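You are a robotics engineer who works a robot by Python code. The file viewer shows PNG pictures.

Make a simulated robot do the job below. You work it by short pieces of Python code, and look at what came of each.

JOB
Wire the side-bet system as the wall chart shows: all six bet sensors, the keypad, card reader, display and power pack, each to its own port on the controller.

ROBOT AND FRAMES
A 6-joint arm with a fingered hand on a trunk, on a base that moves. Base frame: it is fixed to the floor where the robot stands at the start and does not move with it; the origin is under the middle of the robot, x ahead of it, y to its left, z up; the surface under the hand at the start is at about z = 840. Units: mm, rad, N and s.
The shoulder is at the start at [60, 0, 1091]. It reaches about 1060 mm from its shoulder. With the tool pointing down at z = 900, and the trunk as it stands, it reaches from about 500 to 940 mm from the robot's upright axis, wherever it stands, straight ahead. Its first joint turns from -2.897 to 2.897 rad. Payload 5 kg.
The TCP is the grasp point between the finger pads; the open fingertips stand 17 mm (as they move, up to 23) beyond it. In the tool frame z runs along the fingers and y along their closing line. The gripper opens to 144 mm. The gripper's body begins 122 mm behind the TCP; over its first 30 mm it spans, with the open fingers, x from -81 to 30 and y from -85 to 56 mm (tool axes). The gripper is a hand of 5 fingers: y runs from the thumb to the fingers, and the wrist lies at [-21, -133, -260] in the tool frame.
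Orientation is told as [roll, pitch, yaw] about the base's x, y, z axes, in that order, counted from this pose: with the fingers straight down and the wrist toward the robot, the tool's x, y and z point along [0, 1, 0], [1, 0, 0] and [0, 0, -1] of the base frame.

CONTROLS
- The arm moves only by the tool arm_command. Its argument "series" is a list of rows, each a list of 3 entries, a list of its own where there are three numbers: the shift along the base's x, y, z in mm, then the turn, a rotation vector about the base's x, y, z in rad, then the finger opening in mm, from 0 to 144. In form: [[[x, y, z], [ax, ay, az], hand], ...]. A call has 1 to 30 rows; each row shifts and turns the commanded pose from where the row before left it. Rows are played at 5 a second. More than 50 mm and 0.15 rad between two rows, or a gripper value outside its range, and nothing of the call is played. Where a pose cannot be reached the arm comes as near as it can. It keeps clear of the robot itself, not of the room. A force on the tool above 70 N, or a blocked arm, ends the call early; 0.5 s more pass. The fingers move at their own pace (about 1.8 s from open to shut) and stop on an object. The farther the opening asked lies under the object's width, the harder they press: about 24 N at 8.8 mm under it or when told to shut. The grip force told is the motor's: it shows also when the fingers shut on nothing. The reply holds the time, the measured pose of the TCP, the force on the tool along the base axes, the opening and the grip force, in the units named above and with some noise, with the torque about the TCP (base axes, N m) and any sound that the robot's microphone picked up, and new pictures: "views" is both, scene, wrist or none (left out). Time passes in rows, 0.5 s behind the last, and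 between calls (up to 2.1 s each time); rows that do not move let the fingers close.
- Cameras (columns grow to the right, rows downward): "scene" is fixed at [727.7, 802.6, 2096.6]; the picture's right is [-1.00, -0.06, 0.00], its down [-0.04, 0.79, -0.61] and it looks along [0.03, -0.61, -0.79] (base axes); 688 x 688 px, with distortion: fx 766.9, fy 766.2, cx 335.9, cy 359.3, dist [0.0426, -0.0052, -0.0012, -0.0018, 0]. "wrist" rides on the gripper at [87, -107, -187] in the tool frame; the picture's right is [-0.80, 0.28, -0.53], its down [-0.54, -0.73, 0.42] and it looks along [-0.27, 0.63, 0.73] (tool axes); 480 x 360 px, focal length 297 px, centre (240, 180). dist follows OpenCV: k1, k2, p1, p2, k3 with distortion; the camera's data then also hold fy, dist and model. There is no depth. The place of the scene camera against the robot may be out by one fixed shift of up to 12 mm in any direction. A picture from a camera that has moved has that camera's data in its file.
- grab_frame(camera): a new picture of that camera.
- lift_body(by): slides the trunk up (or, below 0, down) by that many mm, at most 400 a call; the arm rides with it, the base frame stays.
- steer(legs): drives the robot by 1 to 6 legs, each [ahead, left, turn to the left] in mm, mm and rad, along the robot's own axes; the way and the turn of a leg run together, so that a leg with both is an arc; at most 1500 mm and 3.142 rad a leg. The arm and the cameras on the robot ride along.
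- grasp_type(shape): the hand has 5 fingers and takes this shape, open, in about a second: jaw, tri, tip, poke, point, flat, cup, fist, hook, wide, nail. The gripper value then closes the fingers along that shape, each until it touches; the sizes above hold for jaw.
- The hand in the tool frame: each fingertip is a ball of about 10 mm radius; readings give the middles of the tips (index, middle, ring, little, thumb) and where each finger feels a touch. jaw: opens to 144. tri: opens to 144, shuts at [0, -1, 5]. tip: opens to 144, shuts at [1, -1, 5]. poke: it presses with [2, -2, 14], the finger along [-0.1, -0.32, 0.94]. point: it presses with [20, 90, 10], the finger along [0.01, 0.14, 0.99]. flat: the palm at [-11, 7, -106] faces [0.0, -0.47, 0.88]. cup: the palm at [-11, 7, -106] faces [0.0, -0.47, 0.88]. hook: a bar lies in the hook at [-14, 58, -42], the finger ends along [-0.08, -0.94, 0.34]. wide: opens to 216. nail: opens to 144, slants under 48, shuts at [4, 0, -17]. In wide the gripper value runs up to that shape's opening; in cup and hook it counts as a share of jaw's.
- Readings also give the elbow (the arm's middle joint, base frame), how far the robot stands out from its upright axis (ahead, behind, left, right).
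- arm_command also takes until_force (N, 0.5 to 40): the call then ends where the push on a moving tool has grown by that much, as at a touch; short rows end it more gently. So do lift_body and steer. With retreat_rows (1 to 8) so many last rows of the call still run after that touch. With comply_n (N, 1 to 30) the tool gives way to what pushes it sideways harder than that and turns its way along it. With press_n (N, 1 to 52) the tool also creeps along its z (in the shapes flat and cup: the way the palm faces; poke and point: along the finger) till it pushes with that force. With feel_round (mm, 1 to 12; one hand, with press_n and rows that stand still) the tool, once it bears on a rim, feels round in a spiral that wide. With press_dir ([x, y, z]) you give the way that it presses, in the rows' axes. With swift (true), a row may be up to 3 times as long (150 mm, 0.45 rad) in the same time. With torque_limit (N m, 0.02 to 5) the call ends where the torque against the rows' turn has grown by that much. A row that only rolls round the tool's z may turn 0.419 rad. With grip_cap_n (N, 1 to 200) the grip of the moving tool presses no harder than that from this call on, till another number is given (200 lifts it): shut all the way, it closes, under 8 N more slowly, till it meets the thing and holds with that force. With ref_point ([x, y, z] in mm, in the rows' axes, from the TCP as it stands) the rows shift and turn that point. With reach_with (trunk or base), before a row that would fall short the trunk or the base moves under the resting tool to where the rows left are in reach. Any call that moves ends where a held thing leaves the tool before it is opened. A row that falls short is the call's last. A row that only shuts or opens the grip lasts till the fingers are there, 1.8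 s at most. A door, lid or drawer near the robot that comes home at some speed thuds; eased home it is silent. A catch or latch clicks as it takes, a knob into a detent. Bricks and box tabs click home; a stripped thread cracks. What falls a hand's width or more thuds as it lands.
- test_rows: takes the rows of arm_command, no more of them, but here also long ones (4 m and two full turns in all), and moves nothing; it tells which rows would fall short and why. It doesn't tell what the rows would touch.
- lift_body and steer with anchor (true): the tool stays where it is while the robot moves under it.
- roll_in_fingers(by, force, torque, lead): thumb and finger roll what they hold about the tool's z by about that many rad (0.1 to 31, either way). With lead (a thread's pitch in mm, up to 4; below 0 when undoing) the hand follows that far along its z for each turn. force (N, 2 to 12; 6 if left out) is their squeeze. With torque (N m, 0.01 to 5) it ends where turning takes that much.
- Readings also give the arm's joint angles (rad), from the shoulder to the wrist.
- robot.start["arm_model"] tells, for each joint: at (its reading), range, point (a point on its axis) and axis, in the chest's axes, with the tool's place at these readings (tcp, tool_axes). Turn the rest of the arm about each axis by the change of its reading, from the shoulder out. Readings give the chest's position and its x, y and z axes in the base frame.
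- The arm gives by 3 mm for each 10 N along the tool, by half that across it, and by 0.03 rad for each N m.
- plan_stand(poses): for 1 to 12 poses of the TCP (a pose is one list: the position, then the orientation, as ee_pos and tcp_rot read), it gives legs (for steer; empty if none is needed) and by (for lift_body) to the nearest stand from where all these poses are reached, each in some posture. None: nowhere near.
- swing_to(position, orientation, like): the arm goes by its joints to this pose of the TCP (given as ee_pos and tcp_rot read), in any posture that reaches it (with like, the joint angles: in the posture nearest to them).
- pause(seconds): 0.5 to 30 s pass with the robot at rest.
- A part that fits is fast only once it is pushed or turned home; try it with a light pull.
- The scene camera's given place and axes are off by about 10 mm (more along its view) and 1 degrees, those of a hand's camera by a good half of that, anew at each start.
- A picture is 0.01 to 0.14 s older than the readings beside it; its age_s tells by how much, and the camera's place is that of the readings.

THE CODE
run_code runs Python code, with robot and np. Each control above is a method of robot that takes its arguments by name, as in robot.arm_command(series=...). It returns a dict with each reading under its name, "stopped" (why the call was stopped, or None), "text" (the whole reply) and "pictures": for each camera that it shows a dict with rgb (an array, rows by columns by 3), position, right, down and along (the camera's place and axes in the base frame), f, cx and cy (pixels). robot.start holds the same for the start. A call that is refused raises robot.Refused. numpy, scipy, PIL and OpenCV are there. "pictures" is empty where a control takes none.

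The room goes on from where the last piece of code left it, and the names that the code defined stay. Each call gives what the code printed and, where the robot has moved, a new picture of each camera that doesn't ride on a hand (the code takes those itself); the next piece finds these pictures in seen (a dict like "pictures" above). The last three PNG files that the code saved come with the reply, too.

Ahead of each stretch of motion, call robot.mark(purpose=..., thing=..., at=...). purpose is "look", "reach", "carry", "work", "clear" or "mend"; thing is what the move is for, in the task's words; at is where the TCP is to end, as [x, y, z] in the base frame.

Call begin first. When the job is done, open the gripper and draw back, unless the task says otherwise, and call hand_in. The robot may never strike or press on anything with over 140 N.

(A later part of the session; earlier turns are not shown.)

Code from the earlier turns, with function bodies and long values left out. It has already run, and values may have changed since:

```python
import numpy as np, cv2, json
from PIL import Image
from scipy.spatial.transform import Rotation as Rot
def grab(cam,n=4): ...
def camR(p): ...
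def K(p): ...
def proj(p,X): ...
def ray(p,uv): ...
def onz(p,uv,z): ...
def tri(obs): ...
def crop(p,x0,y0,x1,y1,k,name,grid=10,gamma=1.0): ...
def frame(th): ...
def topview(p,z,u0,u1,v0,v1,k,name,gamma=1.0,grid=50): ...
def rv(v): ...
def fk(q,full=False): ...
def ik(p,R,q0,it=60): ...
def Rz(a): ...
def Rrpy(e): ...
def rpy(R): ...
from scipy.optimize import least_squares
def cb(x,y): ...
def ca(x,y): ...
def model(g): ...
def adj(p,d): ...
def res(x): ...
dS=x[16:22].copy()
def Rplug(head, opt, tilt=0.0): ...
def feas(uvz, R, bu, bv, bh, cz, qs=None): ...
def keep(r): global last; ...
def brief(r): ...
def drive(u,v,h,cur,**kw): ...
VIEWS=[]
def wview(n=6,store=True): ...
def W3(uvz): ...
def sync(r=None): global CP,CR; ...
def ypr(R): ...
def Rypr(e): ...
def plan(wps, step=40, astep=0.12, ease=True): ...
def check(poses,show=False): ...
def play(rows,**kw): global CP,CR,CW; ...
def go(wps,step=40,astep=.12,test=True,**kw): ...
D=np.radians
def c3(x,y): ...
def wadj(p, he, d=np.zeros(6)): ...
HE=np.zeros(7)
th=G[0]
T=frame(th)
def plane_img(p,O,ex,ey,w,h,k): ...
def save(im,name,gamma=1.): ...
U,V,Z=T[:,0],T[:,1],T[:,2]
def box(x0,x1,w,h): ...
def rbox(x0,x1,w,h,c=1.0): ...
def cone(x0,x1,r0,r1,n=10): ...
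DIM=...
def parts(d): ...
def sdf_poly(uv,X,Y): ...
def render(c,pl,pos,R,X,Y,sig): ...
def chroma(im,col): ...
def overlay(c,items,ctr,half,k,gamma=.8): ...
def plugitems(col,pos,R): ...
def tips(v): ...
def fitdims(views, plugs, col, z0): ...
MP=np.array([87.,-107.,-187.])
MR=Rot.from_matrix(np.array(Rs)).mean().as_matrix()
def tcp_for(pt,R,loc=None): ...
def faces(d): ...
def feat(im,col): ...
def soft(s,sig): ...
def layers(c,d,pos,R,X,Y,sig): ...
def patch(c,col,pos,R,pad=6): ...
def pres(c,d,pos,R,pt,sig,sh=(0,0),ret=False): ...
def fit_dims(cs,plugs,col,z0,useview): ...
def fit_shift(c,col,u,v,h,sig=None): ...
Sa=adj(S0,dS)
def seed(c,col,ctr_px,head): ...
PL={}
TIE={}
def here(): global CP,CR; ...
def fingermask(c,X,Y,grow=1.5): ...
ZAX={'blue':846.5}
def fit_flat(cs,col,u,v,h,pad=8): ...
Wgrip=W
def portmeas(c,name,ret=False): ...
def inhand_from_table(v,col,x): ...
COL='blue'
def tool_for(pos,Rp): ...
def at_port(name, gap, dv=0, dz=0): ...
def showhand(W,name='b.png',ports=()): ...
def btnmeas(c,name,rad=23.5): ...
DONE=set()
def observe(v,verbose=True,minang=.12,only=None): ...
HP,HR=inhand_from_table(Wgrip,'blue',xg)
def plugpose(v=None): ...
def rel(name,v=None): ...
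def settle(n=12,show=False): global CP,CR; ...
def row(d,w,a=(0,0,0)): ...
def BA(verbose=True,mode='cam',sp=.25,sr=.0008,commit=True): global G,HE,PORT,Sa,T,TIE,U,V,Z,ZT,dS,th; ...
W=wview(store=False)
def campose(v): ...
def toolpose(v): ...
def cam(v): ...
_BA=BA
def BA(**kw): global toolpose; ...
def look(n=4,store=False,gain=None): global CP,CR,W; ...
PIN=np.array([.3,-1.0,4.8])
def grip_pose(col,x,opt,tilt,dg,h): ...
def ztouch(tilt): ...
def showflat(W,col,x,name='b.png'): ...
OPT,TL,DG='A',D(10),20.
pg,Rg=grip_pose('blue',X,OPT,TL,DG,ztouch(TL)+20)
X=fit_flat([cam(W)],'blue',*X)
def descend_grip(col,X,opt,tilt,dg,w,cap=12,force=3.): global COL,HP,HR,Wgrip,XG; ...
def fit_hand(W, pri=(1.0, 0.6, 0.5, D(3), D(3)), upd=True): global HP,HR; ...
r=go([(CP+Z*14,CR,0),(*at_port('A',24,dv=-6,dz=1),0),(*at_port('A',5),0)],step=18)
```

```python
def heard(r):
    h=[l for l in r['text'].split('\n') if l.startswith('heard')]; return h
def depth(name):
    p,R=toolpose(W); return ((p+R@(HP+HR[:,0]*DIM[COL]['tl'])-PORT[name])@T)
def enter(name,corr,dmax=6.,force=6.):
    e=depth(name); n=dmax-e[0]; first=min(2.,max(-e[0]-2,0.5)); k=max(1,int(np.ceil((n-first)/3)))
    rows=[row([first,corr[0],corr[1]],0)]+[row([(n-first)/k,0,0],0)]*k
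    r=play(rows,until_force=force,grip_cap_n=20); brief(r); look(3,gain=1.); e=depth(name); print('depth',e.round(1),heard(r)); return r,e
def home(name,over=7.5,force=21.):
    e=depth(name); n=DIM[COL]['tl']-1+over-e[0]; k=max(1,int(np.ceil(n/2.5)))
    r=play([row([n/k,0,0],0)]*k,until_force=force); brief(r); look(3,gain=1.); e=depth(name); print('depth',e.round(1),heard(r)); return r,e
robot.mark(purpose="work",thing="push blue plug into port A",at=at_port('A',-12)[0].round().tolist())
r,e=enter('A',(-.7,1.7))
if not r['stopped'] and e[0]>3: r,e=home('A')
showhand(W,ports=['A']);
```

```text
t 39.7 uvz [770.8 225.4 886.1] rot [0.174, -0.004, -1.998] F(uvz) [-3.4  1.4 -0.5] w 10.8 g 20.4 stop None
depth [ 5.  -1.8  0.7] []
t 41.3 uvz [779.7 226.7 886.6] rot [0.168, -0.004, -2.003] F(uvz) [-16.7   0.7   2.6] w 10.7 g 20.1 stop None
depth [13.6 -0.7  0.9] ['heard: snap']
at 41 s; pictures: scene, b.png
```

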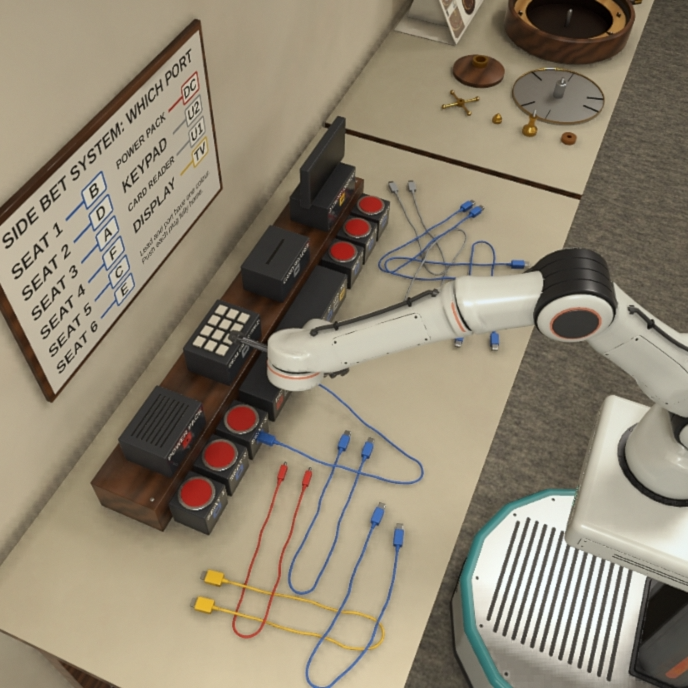

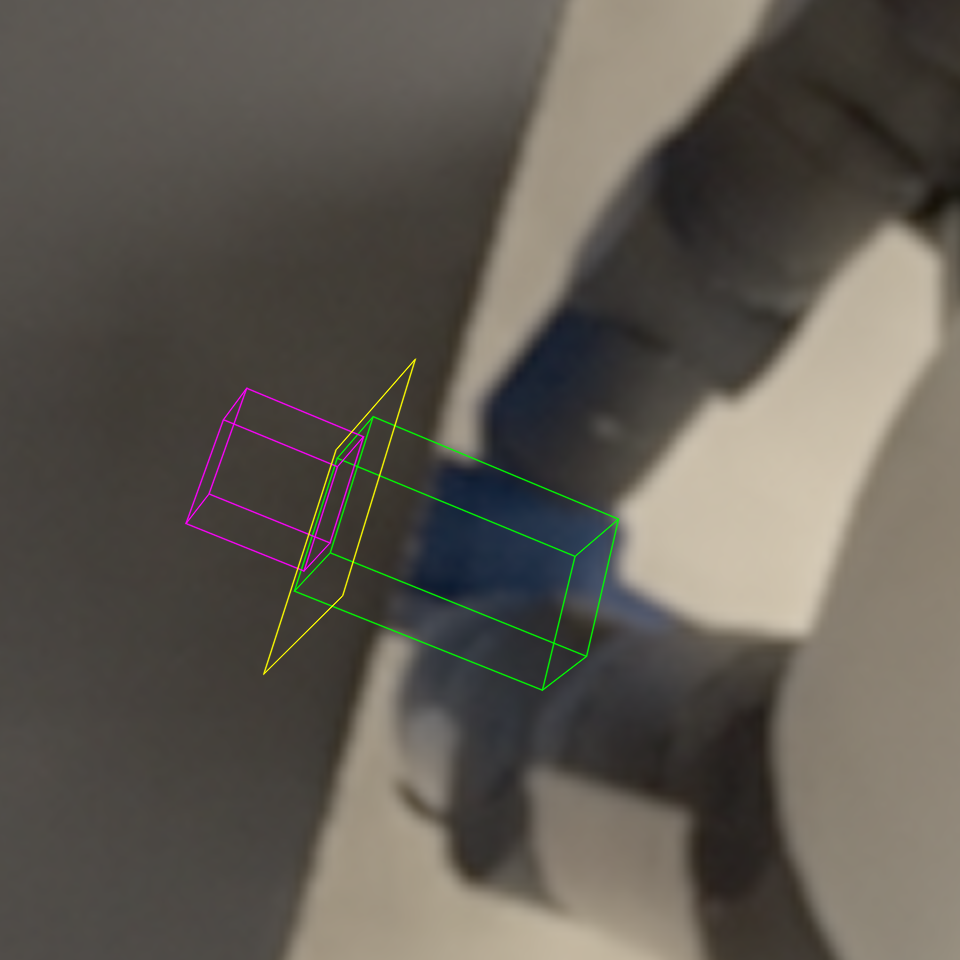

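```python
DONE.add('A')
def scene(n=5): return adj(grab('scene',n),dS)
SC=scene()
for k in('b2a','b2b','b3a','b3b'):
    a=fit_flat([Sa],'blue',*PL[k]); b=fit_flat([SC],'blue',*a); PL[k]=b; print(k,a[:2],np.degrees(a[2]).round(1),b[:2],np.degrees(b[2]).round(1))
topview(SC,846,420,900,100,750,2.4,'a.png')
crop(SC,250,390,450,520,8,'b.png',20);
```

```text
b2a [661.923 295.888] -85.6 [661.81  295.603] -85.7
b2b [615.929 292.418] -85.4 [615.794 292.332] -85.6
b3a [549.162 407.311] -89.3 [549.124 407.221] -89.4
b3b [504.475 430.424] -74.8 [504.546 430.395] -74.8
at 41 s; pictures: a.png, b.png
```

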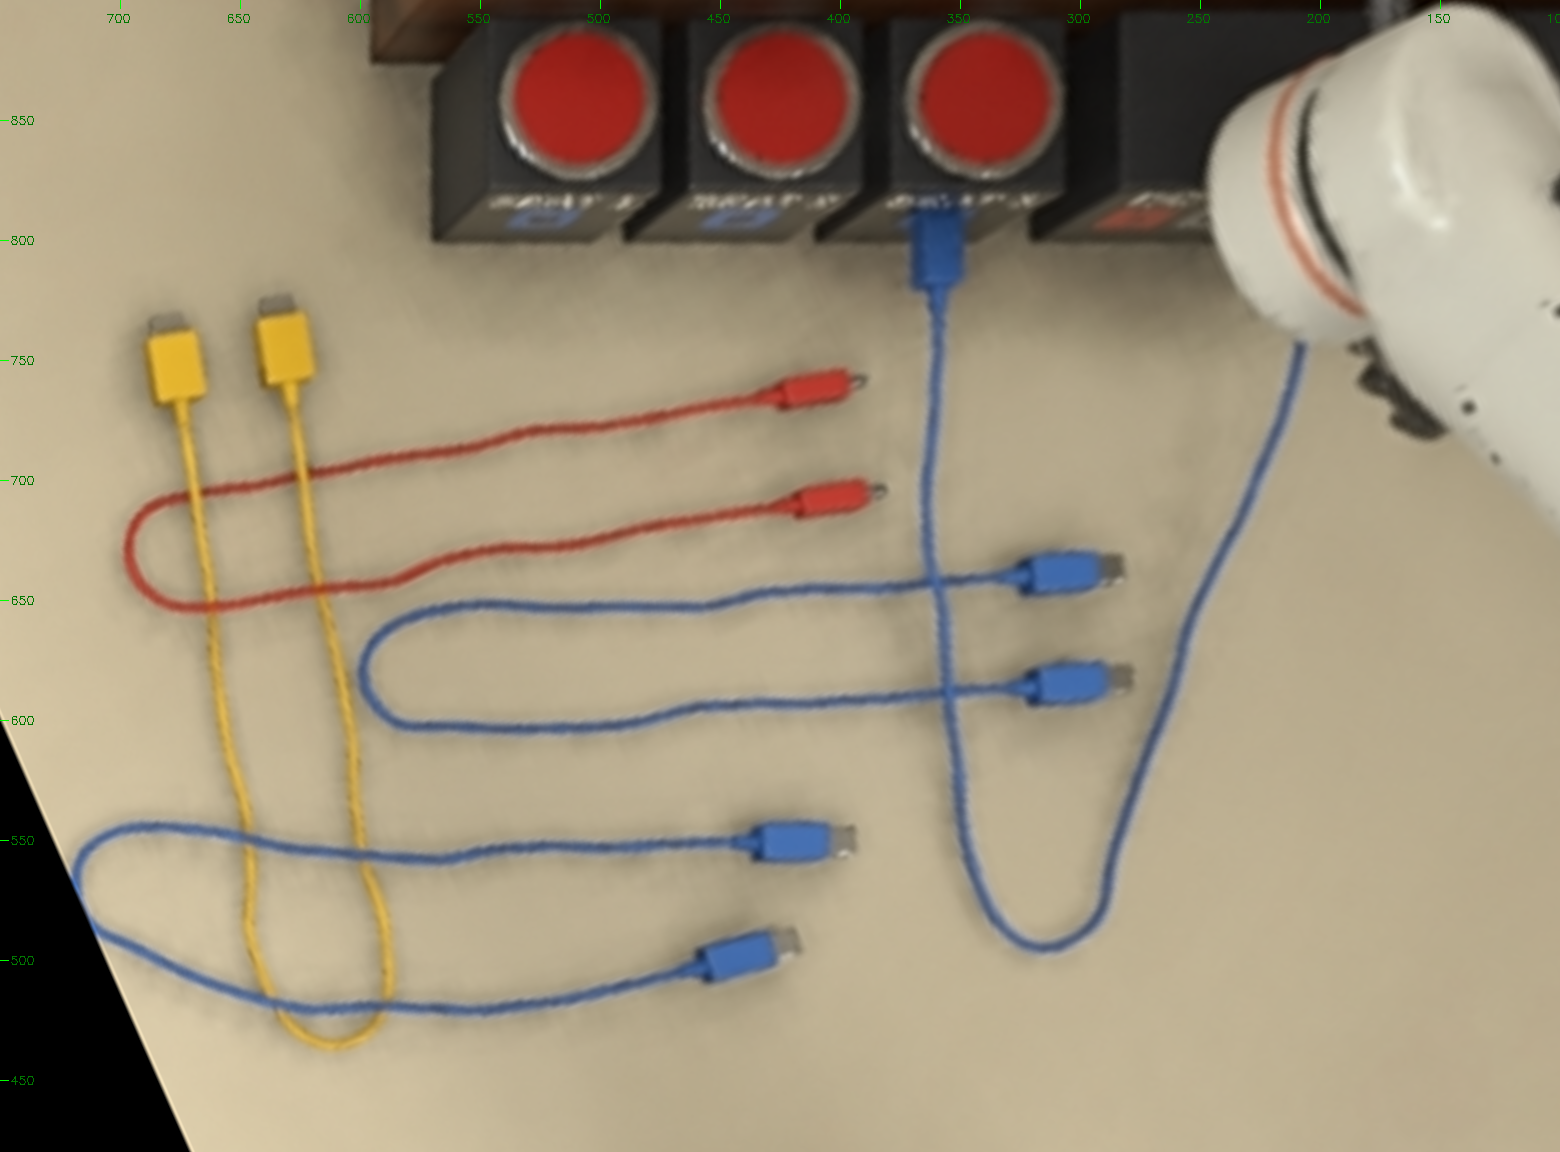

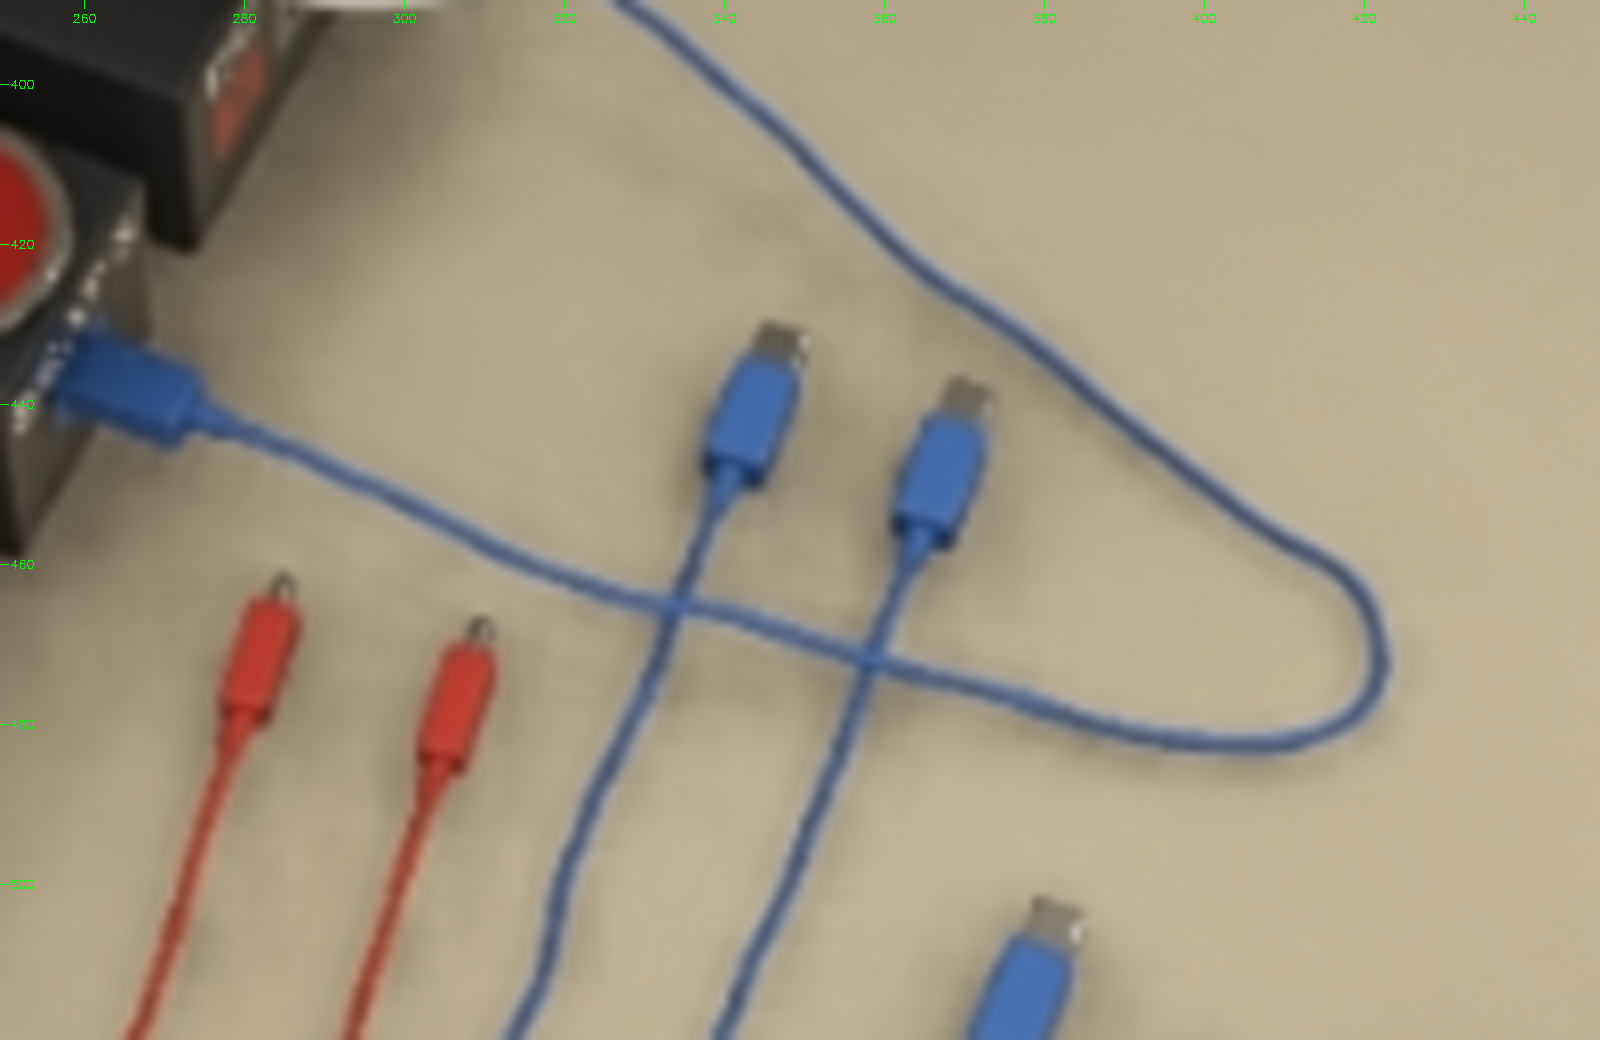

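```python
def release(w):
    r=play([row([-3.5,0,0],w),row([-1.5,0,0],w)]); brief(r); look(2,gain=1.); return r
OPT,TL,DG='B',D(15),19.
X=PL['b2a'].copy()
pg,Rg=grip_pose('blue',X,OPT,TL,DG,ztouch(TL)+24)
wp=[(CP+Z*24-U*9,CR,24),((CP+pg)/2+Z*50-U*10,Rypr((ypr(CR)+ypr(Rg))/2),27),(pg,Rg,27)]
rows,poses=plan(wp); print(len(rows),check(poses,True),np.degrees(ypr(Rg)))
HP0,HR0=HP,HR
HP,HR=np.array([-18.,-1,17.]),Rplug(0,'B',TL).T@Rz(th)
for k in('S1','S2','B','D','DC','PP'):
    p,R=at_port(k,-18); b=feas(p@T,R,60,150,th,1090); print(k,None if b is None else b[0].round(2))
HP,HR=HP0,HR0
```

```text
[[-0.34  0.72  1.38 -1.13  1.51  1.89]
 [-0.34  0.68  1.42 -1.13  1.51  1.88]
 [-0.35  0.64  1.47 -1.12  1.48  1.85]
 [-0.36  0.6   1.53 -1.12  1.42  1.8 ]
 [-0.37  0.55  1.58 -1.11  1.36  1.73]
 [-0.37  0.51  1.64 -1.11  1.28  1.65]
 [-0.38  0.47  1.69 -1.1   1.21  1.57]
 [-0.38  0.44  1.73 -1.1   1.14  1.49]
 [-0.39  0.41  1.77 -1.1   1.07  1.41]
 [-0.4   0.39  1.81 -1.1   1.02  1.35]
 [-0.41  0.37  1.85 -1.1   0.96  1.3 ]
 [-0.41  0.35  1.88 -1.11  0.9   1.25]
 [-0.42  0.33  1.92 -1.13  0.84  1.21]
 [-0.43  0.32  1.96 -1.15  0.77  1.18]
 [-0.44  0.32  2.   -1.18  0.7   1.16]
 [-0.44  0.31  2.03 -1.22  0.64  1.16]
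 [-0.45  0.31  2.07 -1.29  0.57  1.17]
 [-0.45  0.31  2.09 -1.33  0.54  1.18]]
18 (np.float64(3.607818521301039e-05), np.float64(0.08487374067836084), array([-0.453,  0.312,  0.   ,  2.089, -1.328,  0.535,  1.183])) [  4.283 -15.     -0.   ]
S1 [-0.39  0.82  0.    1.24  0.55  0.87 -2.  ]
S2 [-0.27  0.75  0.    1.37  0.6   0.91 -2.17]
B [ 0.14  0.7   0.    1.45  0.49  1.2  -2.59]
D [ 0.25  0.74  0.    1.39  0.43  1.3  -2.67]
DC [-0.02  0.69  0.    1.48  0.57  1.07 -2.45]
PP [-0.27  0.96  0.    0.79  0.3   1.25 -1.96]
at 41 s; pictures: none, as the robot has not moved
```

```python
robot.mark(purpose="clear",thing="blue plug in port A",at=(CP+Z*24-U*9).round().tolist())
release(21)
robot.mark(purpose="reach",thing="blue lead's plug for seat 2",at=grip_pose('blue',X,OPT,TL,DG,ztouch(TL))[0].round().tolist())
wp=[(CP+Z*24-U*6,CR,24),((CP+pg)/2+Z*45-U*10,Rypr((ypr(CR)+ypr(Rg))/2),27),(pg,Rg,27)]
r=go(wp); print(r['joint angles'],r['fingertips'])
look(store=True); print('err',(toolpose(W)[0]-CP)@T); observe(W)
X2=fit_flat([cam(W)],'blue',*X); print(X,X2,np.degrees(X2[2])); showflat(W,'blue',X); crop(W,0,0,480,360,3,'a.png',20,.7);
```

```text
t 42.2 uvz [780.5 226.1 885.8] rot [0.178, -0.004, -1.998] F(uvz) [ 0.4 -0.   0.3] w 19.1 g 0.0 stop None
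t 46.3 uvz [659.8 316.2 884.3] rot [-0.267, 0.003, -0.278] F(uvz) [-0.1 -0.1 -0.3] w 29.6 g 0.0 stop None
[-0.461, 0.307, 0.0, 2.089, -1.318, 0.545, 1.169] [[0.4, 23.1, 4.5], [-12.0, -5.1, -67.0], [-34.8, -9.9, -78.3], [-51.0, -12.3, -86.9], [-0.2, -25.3, 4.3]]
err [-1.501  0.384  1.172]
S4 [0.6 0.5 2.5] 0.04 | b3 [ 1.1  0.8 26.5] 0.06 | S2 [0.4 0.9 2.1] 0.06 | S5 [0.7 0.5 2.5] 0.04
[661.81  295.603  -1.496] [661.882 295.076  -1.498] -85.83329869951662
at 46 s; pictures: scene, b.png, a.png
```

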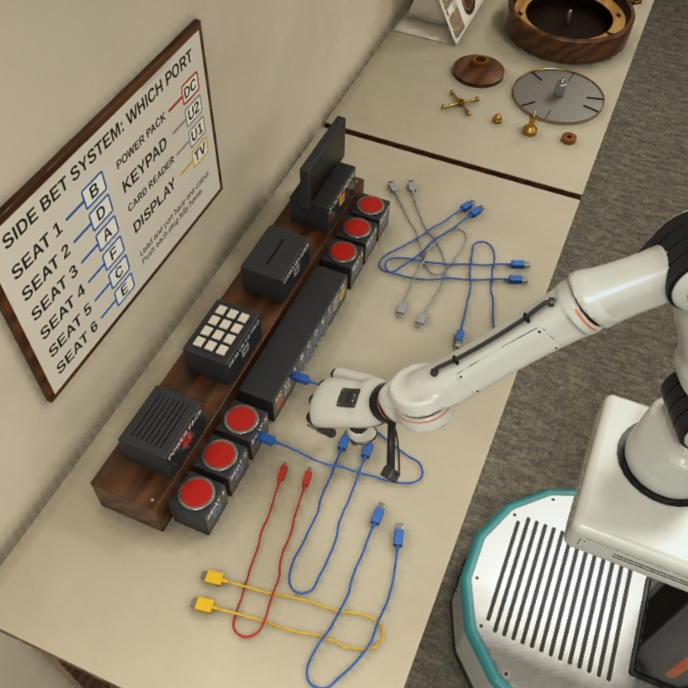

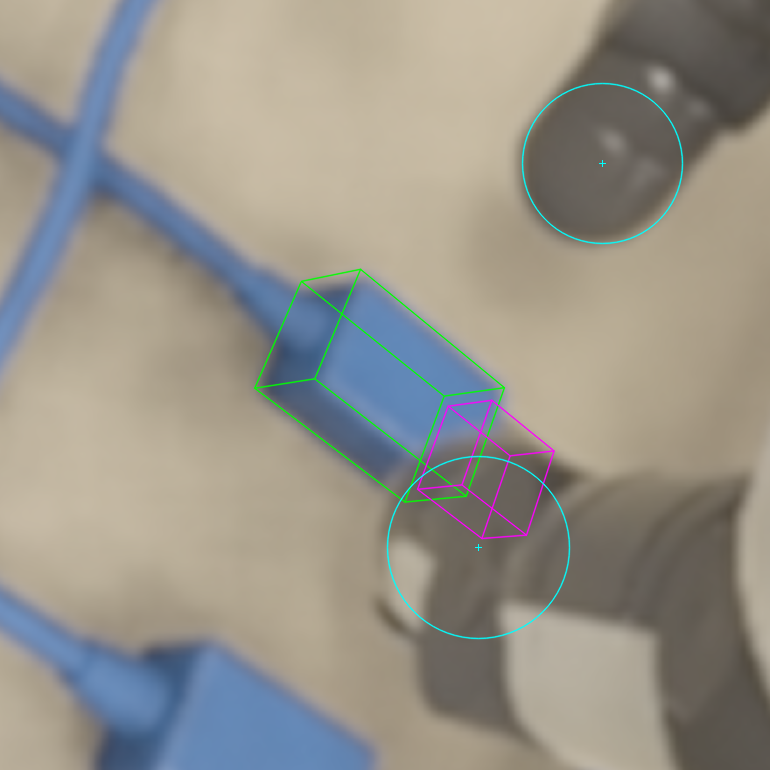

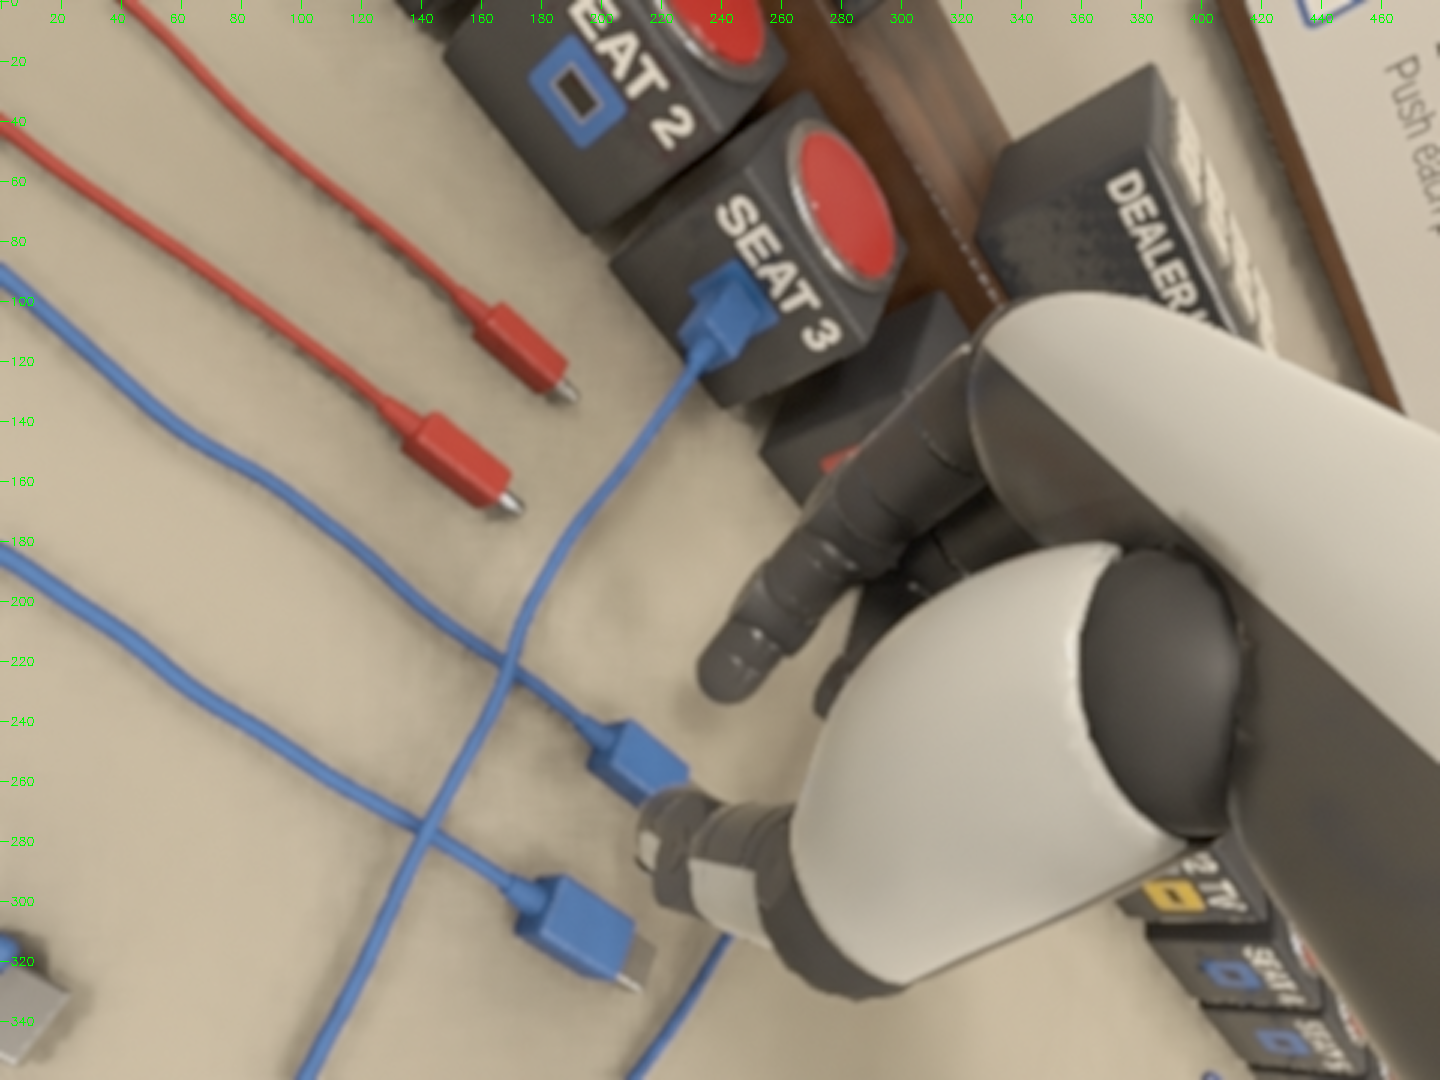

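```python
Wb2=W
x,obs=fit_dims([cam(W),cam(VIEWS[2]),cam(VIEWS[3])],[tuple(PL['b2b']),tuple(X2),(753.6,231.,D(-12.8))],'blue',846.5,lambda j,i:(j==0)==(i<2)); print(x[:4],x[7:])
ZAX.update(red=845.5,grey=844.5,yellow=845.5)
for k,px in(('ra',(706,1182)),('rb',(768,1195))):
    PL[k]=fit_flat([SC],'red',*seed(SC,'red',np.array(px)/2.5-.5,D(-82))); print(k,PL[k],fit_flat([cam(W)],'red',*PL[k]))
x,obs=fit_dims([cam(W),SC,cam(VIEWS[0])],[tuple(PL['ra']),tuple(PL['rb'])],'red',845.5,lambda j,i:j!=1); print(x[:4],x[4:])
DIM['red'].update(L=x[0],W=x[1],H=x[2])
for k in('ra','rb'):
    PL[k]=fit_flat([cam(W)],'red',*PL[k]); print(k,PL[k],fit_flat([SC],'red',*PL[k]))
Image.fromarray(np.hstack([showflat(W,'red',PL['rb'],None),showflat(W,'blue',fit_flat([cam(W)],'blue',*PL['b2b']),None)])).save('a.png')
r=descend_grip('blue',X2,OPT,TL,DG,27); showhand(W);
```

```text
[27.153 14.922 10.768  1.504] [ 1.214  0.569  0.179 -0.009  0.137 -0.593  0.432 -0.514]
ra [739.801 398.734  -1.402] [738.657 397.214  -1.43 ]
rb [694.035 391.083  -1.416] [693.379 389.766  -1.433]
[26.869 10.372  9.29   1.578] [-1.404 -1.412  0.954  1.099  1.151  0.839 -0.319  0.327 -0.096  0.108]
ra [739.938 397.452  -1.399] [740.06  398.562  -1.396]
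rb [694.413 389.916  -1.406] [694.212 390.947  -1.413]
t 49.0 uvz [662.7 315.2 857.7] rot [-0.259, -0.004, -0.28] F(uvz) [ 0.2  0.2 -0.1] w 25.1 g 5.3 stop None
[[1.4, 9.3, 4.2], None, None, None, [-0.1, -6.6, 2.5]] [[0.4, 17.6, 4.5], [0.4, -18.0, 3.0]]
plug [665.315 296.577] -86.10951791730936 pinch z 853.1 HP [-16.261   0.963  16.054] yaw in hand -0.4
at 49 s; pictures: scene, a.png, b.png
```

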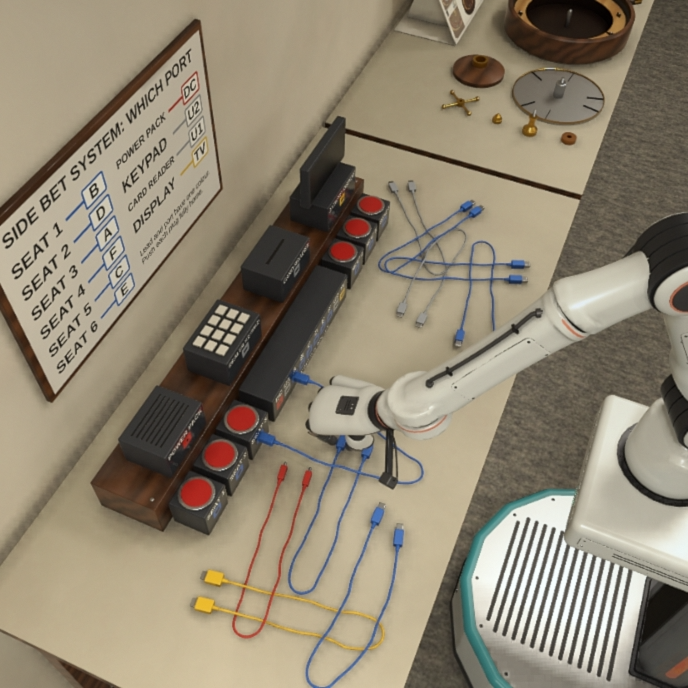

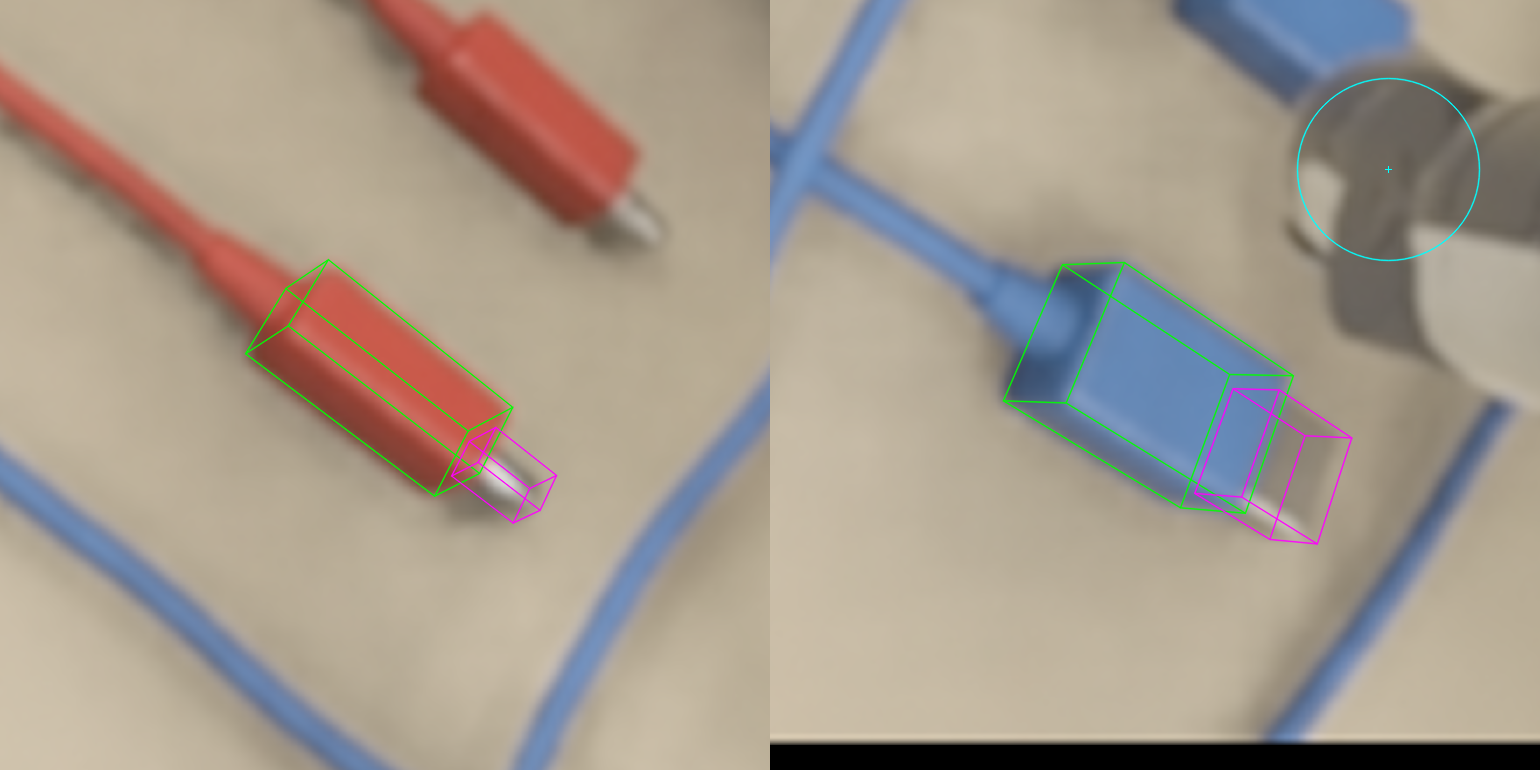

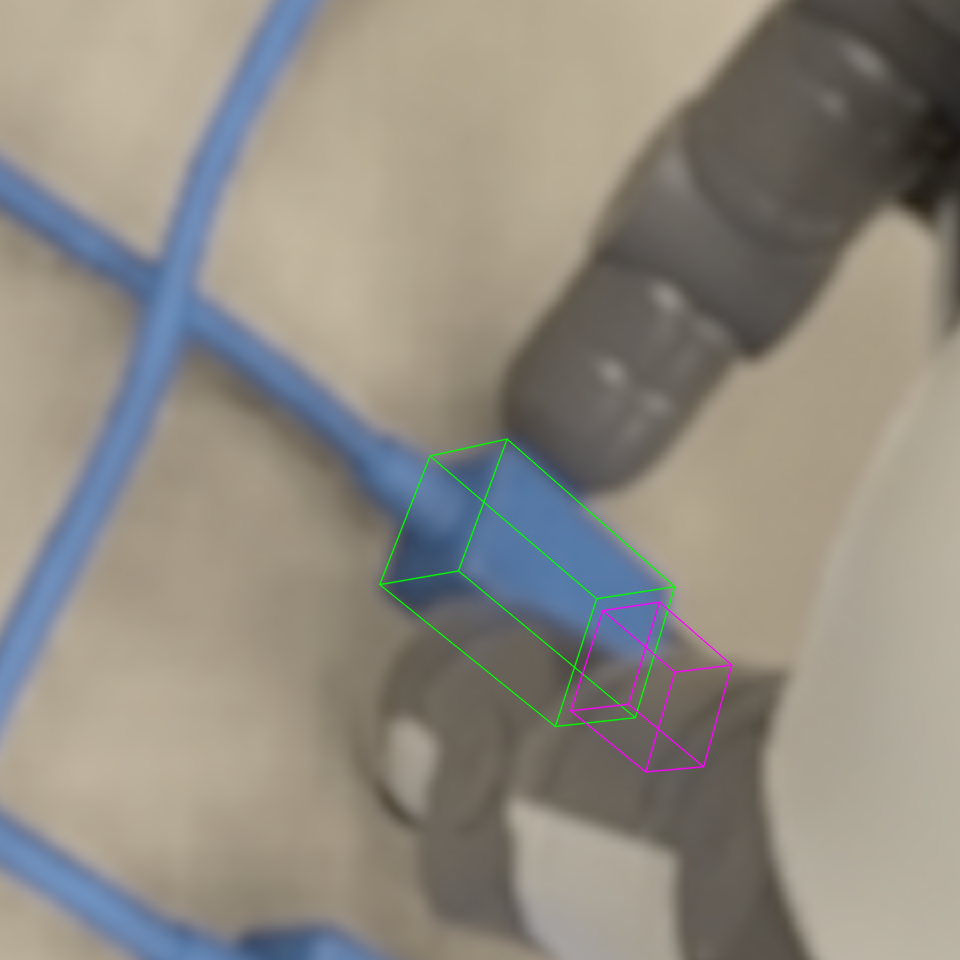

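```python
print(last['text'])
r=play([row([0,0,0],0)]); print(r['text'])
Wgrip=look(4,gain=1.)
XG=fit_flat([cam(Wgrip)],'blue',*XG); HP,HR=inhand_from_table(Wgrip,'blue',XG); print(XG,HP,np.degrees(HR[1,0])); showhand(W);
```

```text
time: 49.0
ee_pos: [731.0, 65.1, 857.7]
tcp_rot: [-0.259, -0.004, -0.28]
wrist_force: [0.3, 0.1, -0.1]
mean force: [-0.43, 0.15, -0.1]
torque: [0.0, -0.02, 0.0]
gripper_width: 25.1
grip_force: 5.3
shape: tip
fingertips: [[0.4, 17.6, 4.5], [-12.1, -4.9, -80.5], [-35.0, -9.3, -90.3], [-52.4, -8.9, -97.8], [0.4, -18.0, 3.0]]
touch: [[1.4, 9.3, 4.2], -, -, -, [-0.1, -6.6, 2.5]]
joint angles: [-0.456, 0.36, 0.0, 2.096, -1.438, 0.515, 1.319]
elbow: [325.9, 119.0, 1407.8]
joints allow a turn about the tool's z of: [3.316, -0.175]
a touch in row 6; it went on from row 8
trunk travel left (down, up): [-500.0, 90.0]
robot x, y, heading: [108.5, 121.6, -0.353]
stands out: [663.0, 319.0, 319.0, 319.0]
chest position: [110.7, 123.4, 1090.0]
chest axes: [[0.9378, -0.3472, -0.001], [0.3472, 0.9378, -0.001], [0.0012, 0.0006, 1.0]]
time: 49.7
ee_pos: [731.0, 65.2, 858.0]
tcp_rot: [-0.259, -0.004, -0.28]
wrist_force: [-0.2, -0.3, 0.4]
mean force: [-0.13, 0.38, 0.54]
torque: [-0.01, 0.01, -0.02]
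gripper_width: 20.6
grip_force: 5.2
shape: tip
fingertips: [[0.3, 16.6, 5.4], [-12.0, -2.8, -82.1], [-35.3, -7.1, -92.7], [-52.4, -8.4, -99.2], [0.2, -16.7, 4.0]]
touch: [[1.5, 8.9, 5.1], -, -, -, [-1.1, -7.3, 3.3]]
joint angles: [-0.456, 0.36, 0.0, 2.096, -1.438, 0.515, 1.318]
elbow: [323.1, 120.2, 1408.3]
joints allow a turn about the tool's z of: [3.316, -0.175]
trunk travel left (down, up): [-500.0, 90.0]
robot x, y, heading: [108.5, 121.6, -0.353]
stands out: [663.0, 319.0, 319.0, 319.0]
chest position: [110.6, 123.5, 1090.0]
chest axes: [[0.9378, -0.3472, -0.0009], [0.3472, 0.9378, -0.001], [0.0012, 0.0006, 1.0]]
[664.974 296.675  -1.507] [-16.172   0.685  16.288] -0.6608543492505907
at 50 s; pictures: scene, b.png
```

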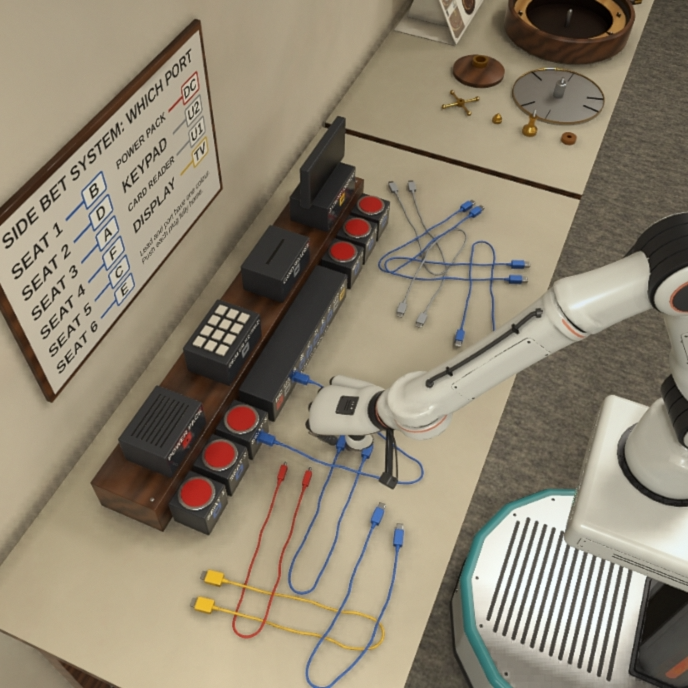

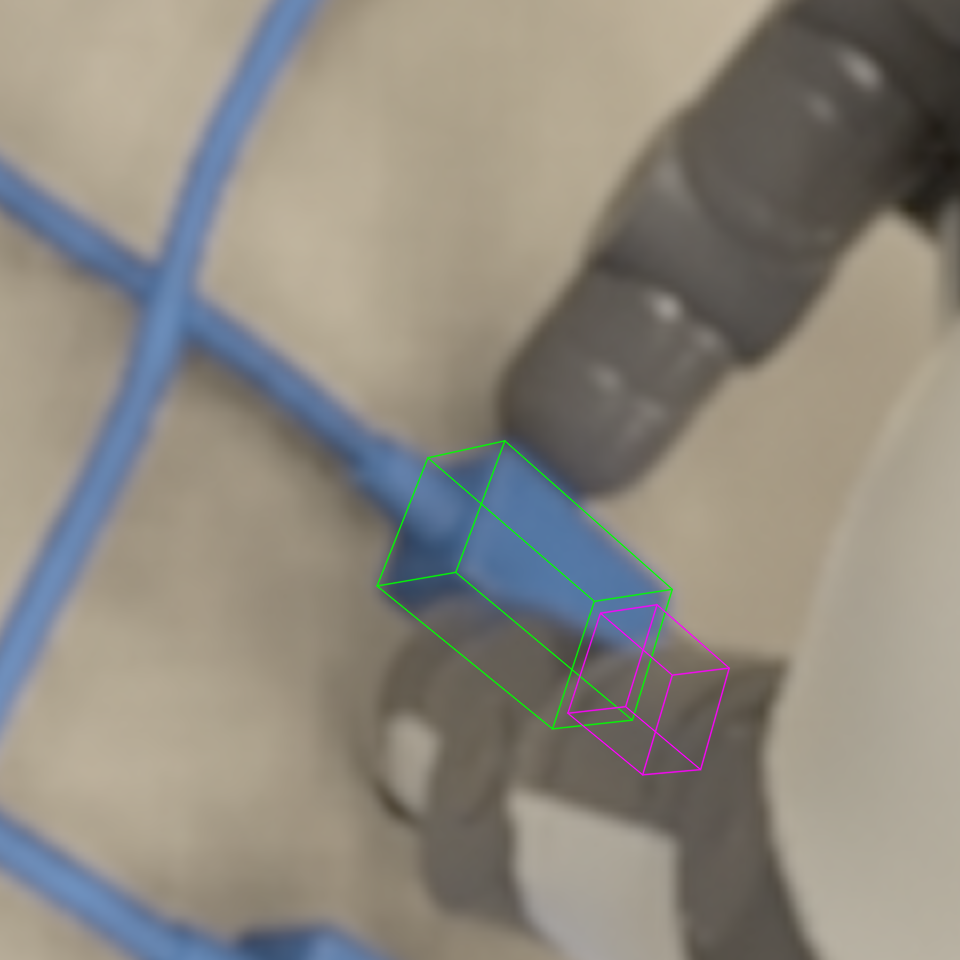

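```python
r=play([row([0,0,0],0)]*2,grip_cap_n=16); brief(r); print(r['touch'],r['fingertips'])
Wgrip=look(4,gain=1.)
XG=fit_flat([cam(Wgrip)],'blue',*XG); HP,HR=inhand_from_table(Wgrip,'blue',XG); print(XG,HP,np.degrees(HR[1,0])); showhand(W);
```

```text
t 50.2 uvz [662.6 315.2 858.1] rot [-0.259, -0.004, -0.28] F(uvz) [ 0.8 -0.1  0.7] w 18.0 g 7.2 stop None
[[0.4, 8.7, 4.9], None, None, None, [1.2, -6.8, 3.6]] [[0.8, 15.9, 4.7], [-11.3, -2.5, -83.0], [-35.7, -6.4, -92.3], [-52.4, -8.3, -100.2], [0.6, -16.7, 3.4]]
[664.897 296.832  -1.503] [-15.865   0.655  16.316] -0.3845358259667516
at 50 s; pictures: scene, b.png
```

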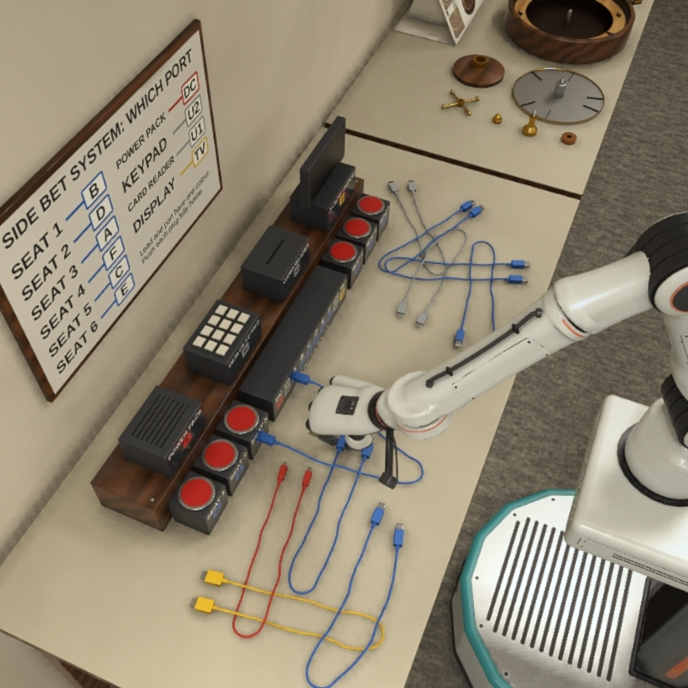

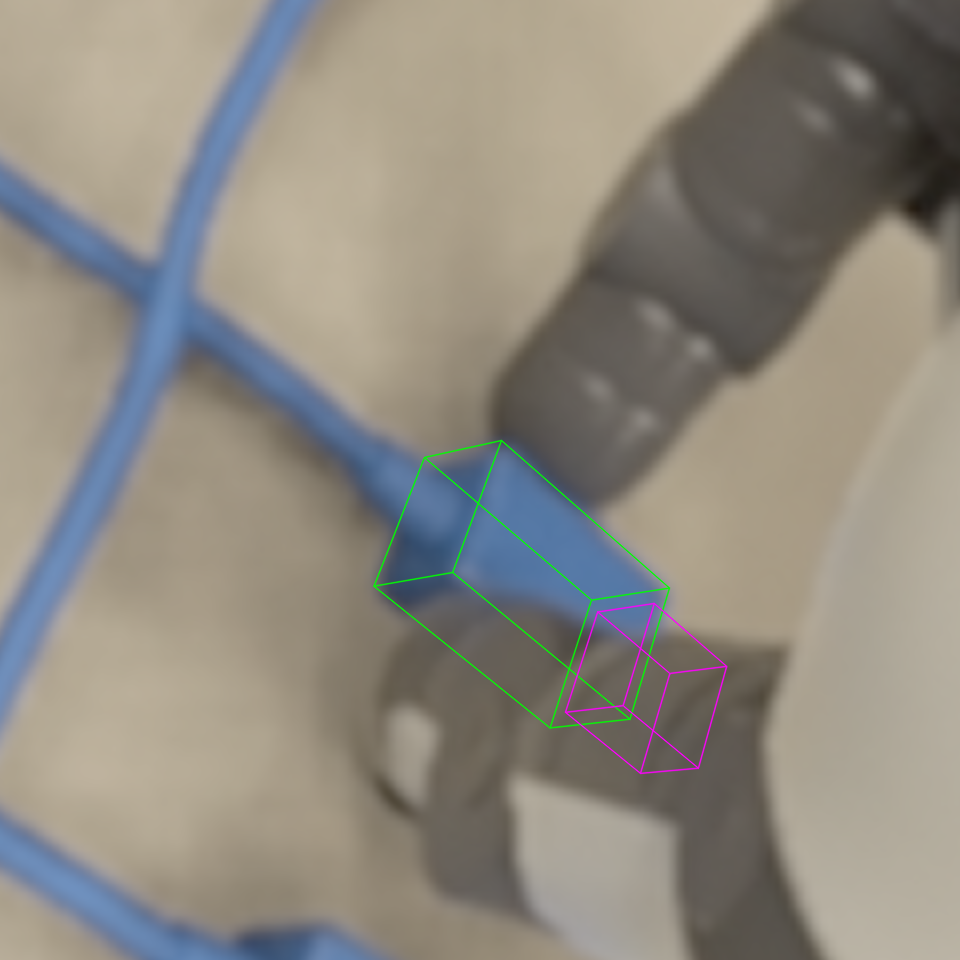

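```python
r=play([row([0,0,0],0)]*4); brief(r); print(r['touch'],[r['fingertips'][i] for i in (0,4)])
Wgrip=look(4,gain=1.)
XG=fit_flat([cam(Wgrip)],'blue',*XG); HP,HR=inhand_from_table(Wgrip,'blue',XG); print(XG,HP,np.degrees(HR[1,0])); showhand(W)
pe,Re=at_port('S2',5); pm,Rm=at_port('S2',28,dz=8)
wp=[(CP+Z*22,CR,0),((CP+pm)/2+Z*40-U*10,Rypr((ypr(CR)+ypr(Re))/2),0),(pm,Rm,0),(pe,Re,0)]
rows,poses=plan(wp,30); print(len(rows),check(poses,True)); print(robot.test_rows(series=rows)['text'])
```

```text
t 51.1 uvz [662.7 315.3 858.1] rot [-0.259, -0.004, -0.28] F(uvz) [-0.5  0.1 -0.2] w 17.9 g 7.1 stop None
[[1.2, 7.6, 5.1], None, None, None, [1.2, -8.9, 3.4]] [[0.8, 15.9, 4.7], [0.6, -16.7, 3.4]]
[664.833 296.794  -1.504] [-15.965   0.551  16.338] -0.45904121554657834
[[-0.45  0.33  2.09 -1.37  0.52  1.24]
 [-0.45  0.3   2.09 -1.32  0.53  1.16]
 [-0.45  0.28  2.09 -1.28  0.49  1.09]
 [-0.44  0.27  2.09 -1.22  0.41  0.99]
 [-0.42  0.26  2.08 -1.11  0.32  0.82]
 [-0.4   0.26  2.07 -0.86  0.22  0.5 ]
 [-0.38  0.27  2.04 -0.3   0.16 -0.15]
 [-0.36  0.29  2.01  0.33  0.18 -0.9 ]
 [-0.34  0.32  1.98  0.64  0.25 -1.34]
 [-0.32  0.35  1.93  0.78  0.35 -1.64]
 [-0.3   0.39  1.88  0.82  0.47 -1.85]
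 [-0.29  0.44  1.82  0.8   0.59 -2.01]
 [-0.28  0.49  1.74  0.76  0.71 -2.12]
 [-0.28  0.54  1.67  0.72  0.79 -2.2 ]
 [-0.28  0.6   1.59  0.68  0.85 -2.23]
 [-0.28  0.65  1.52  0.66  0.87 -2.22]
 [-0.27  0.69  1.47  0.64  0.89 -2.22]]
17 (np.float64(6.088462243855812e-05), np.float64(0.7501754390444362), array([-0.268,  0.693,  0.   ,  1.465,  0.64 ,  0.892, -2.218]))
every row is in reach
fingertips at the last pose, as now bent (base frame): [[877.0, 174.0, 881.0], [861.0, 159.0, 969.0], [880.0, 149.0, 985.0], [893.0, 142.0, 996.0], [866.0, 143.0, 883.0]]
at 51 s; pictures: scene, b.png
```

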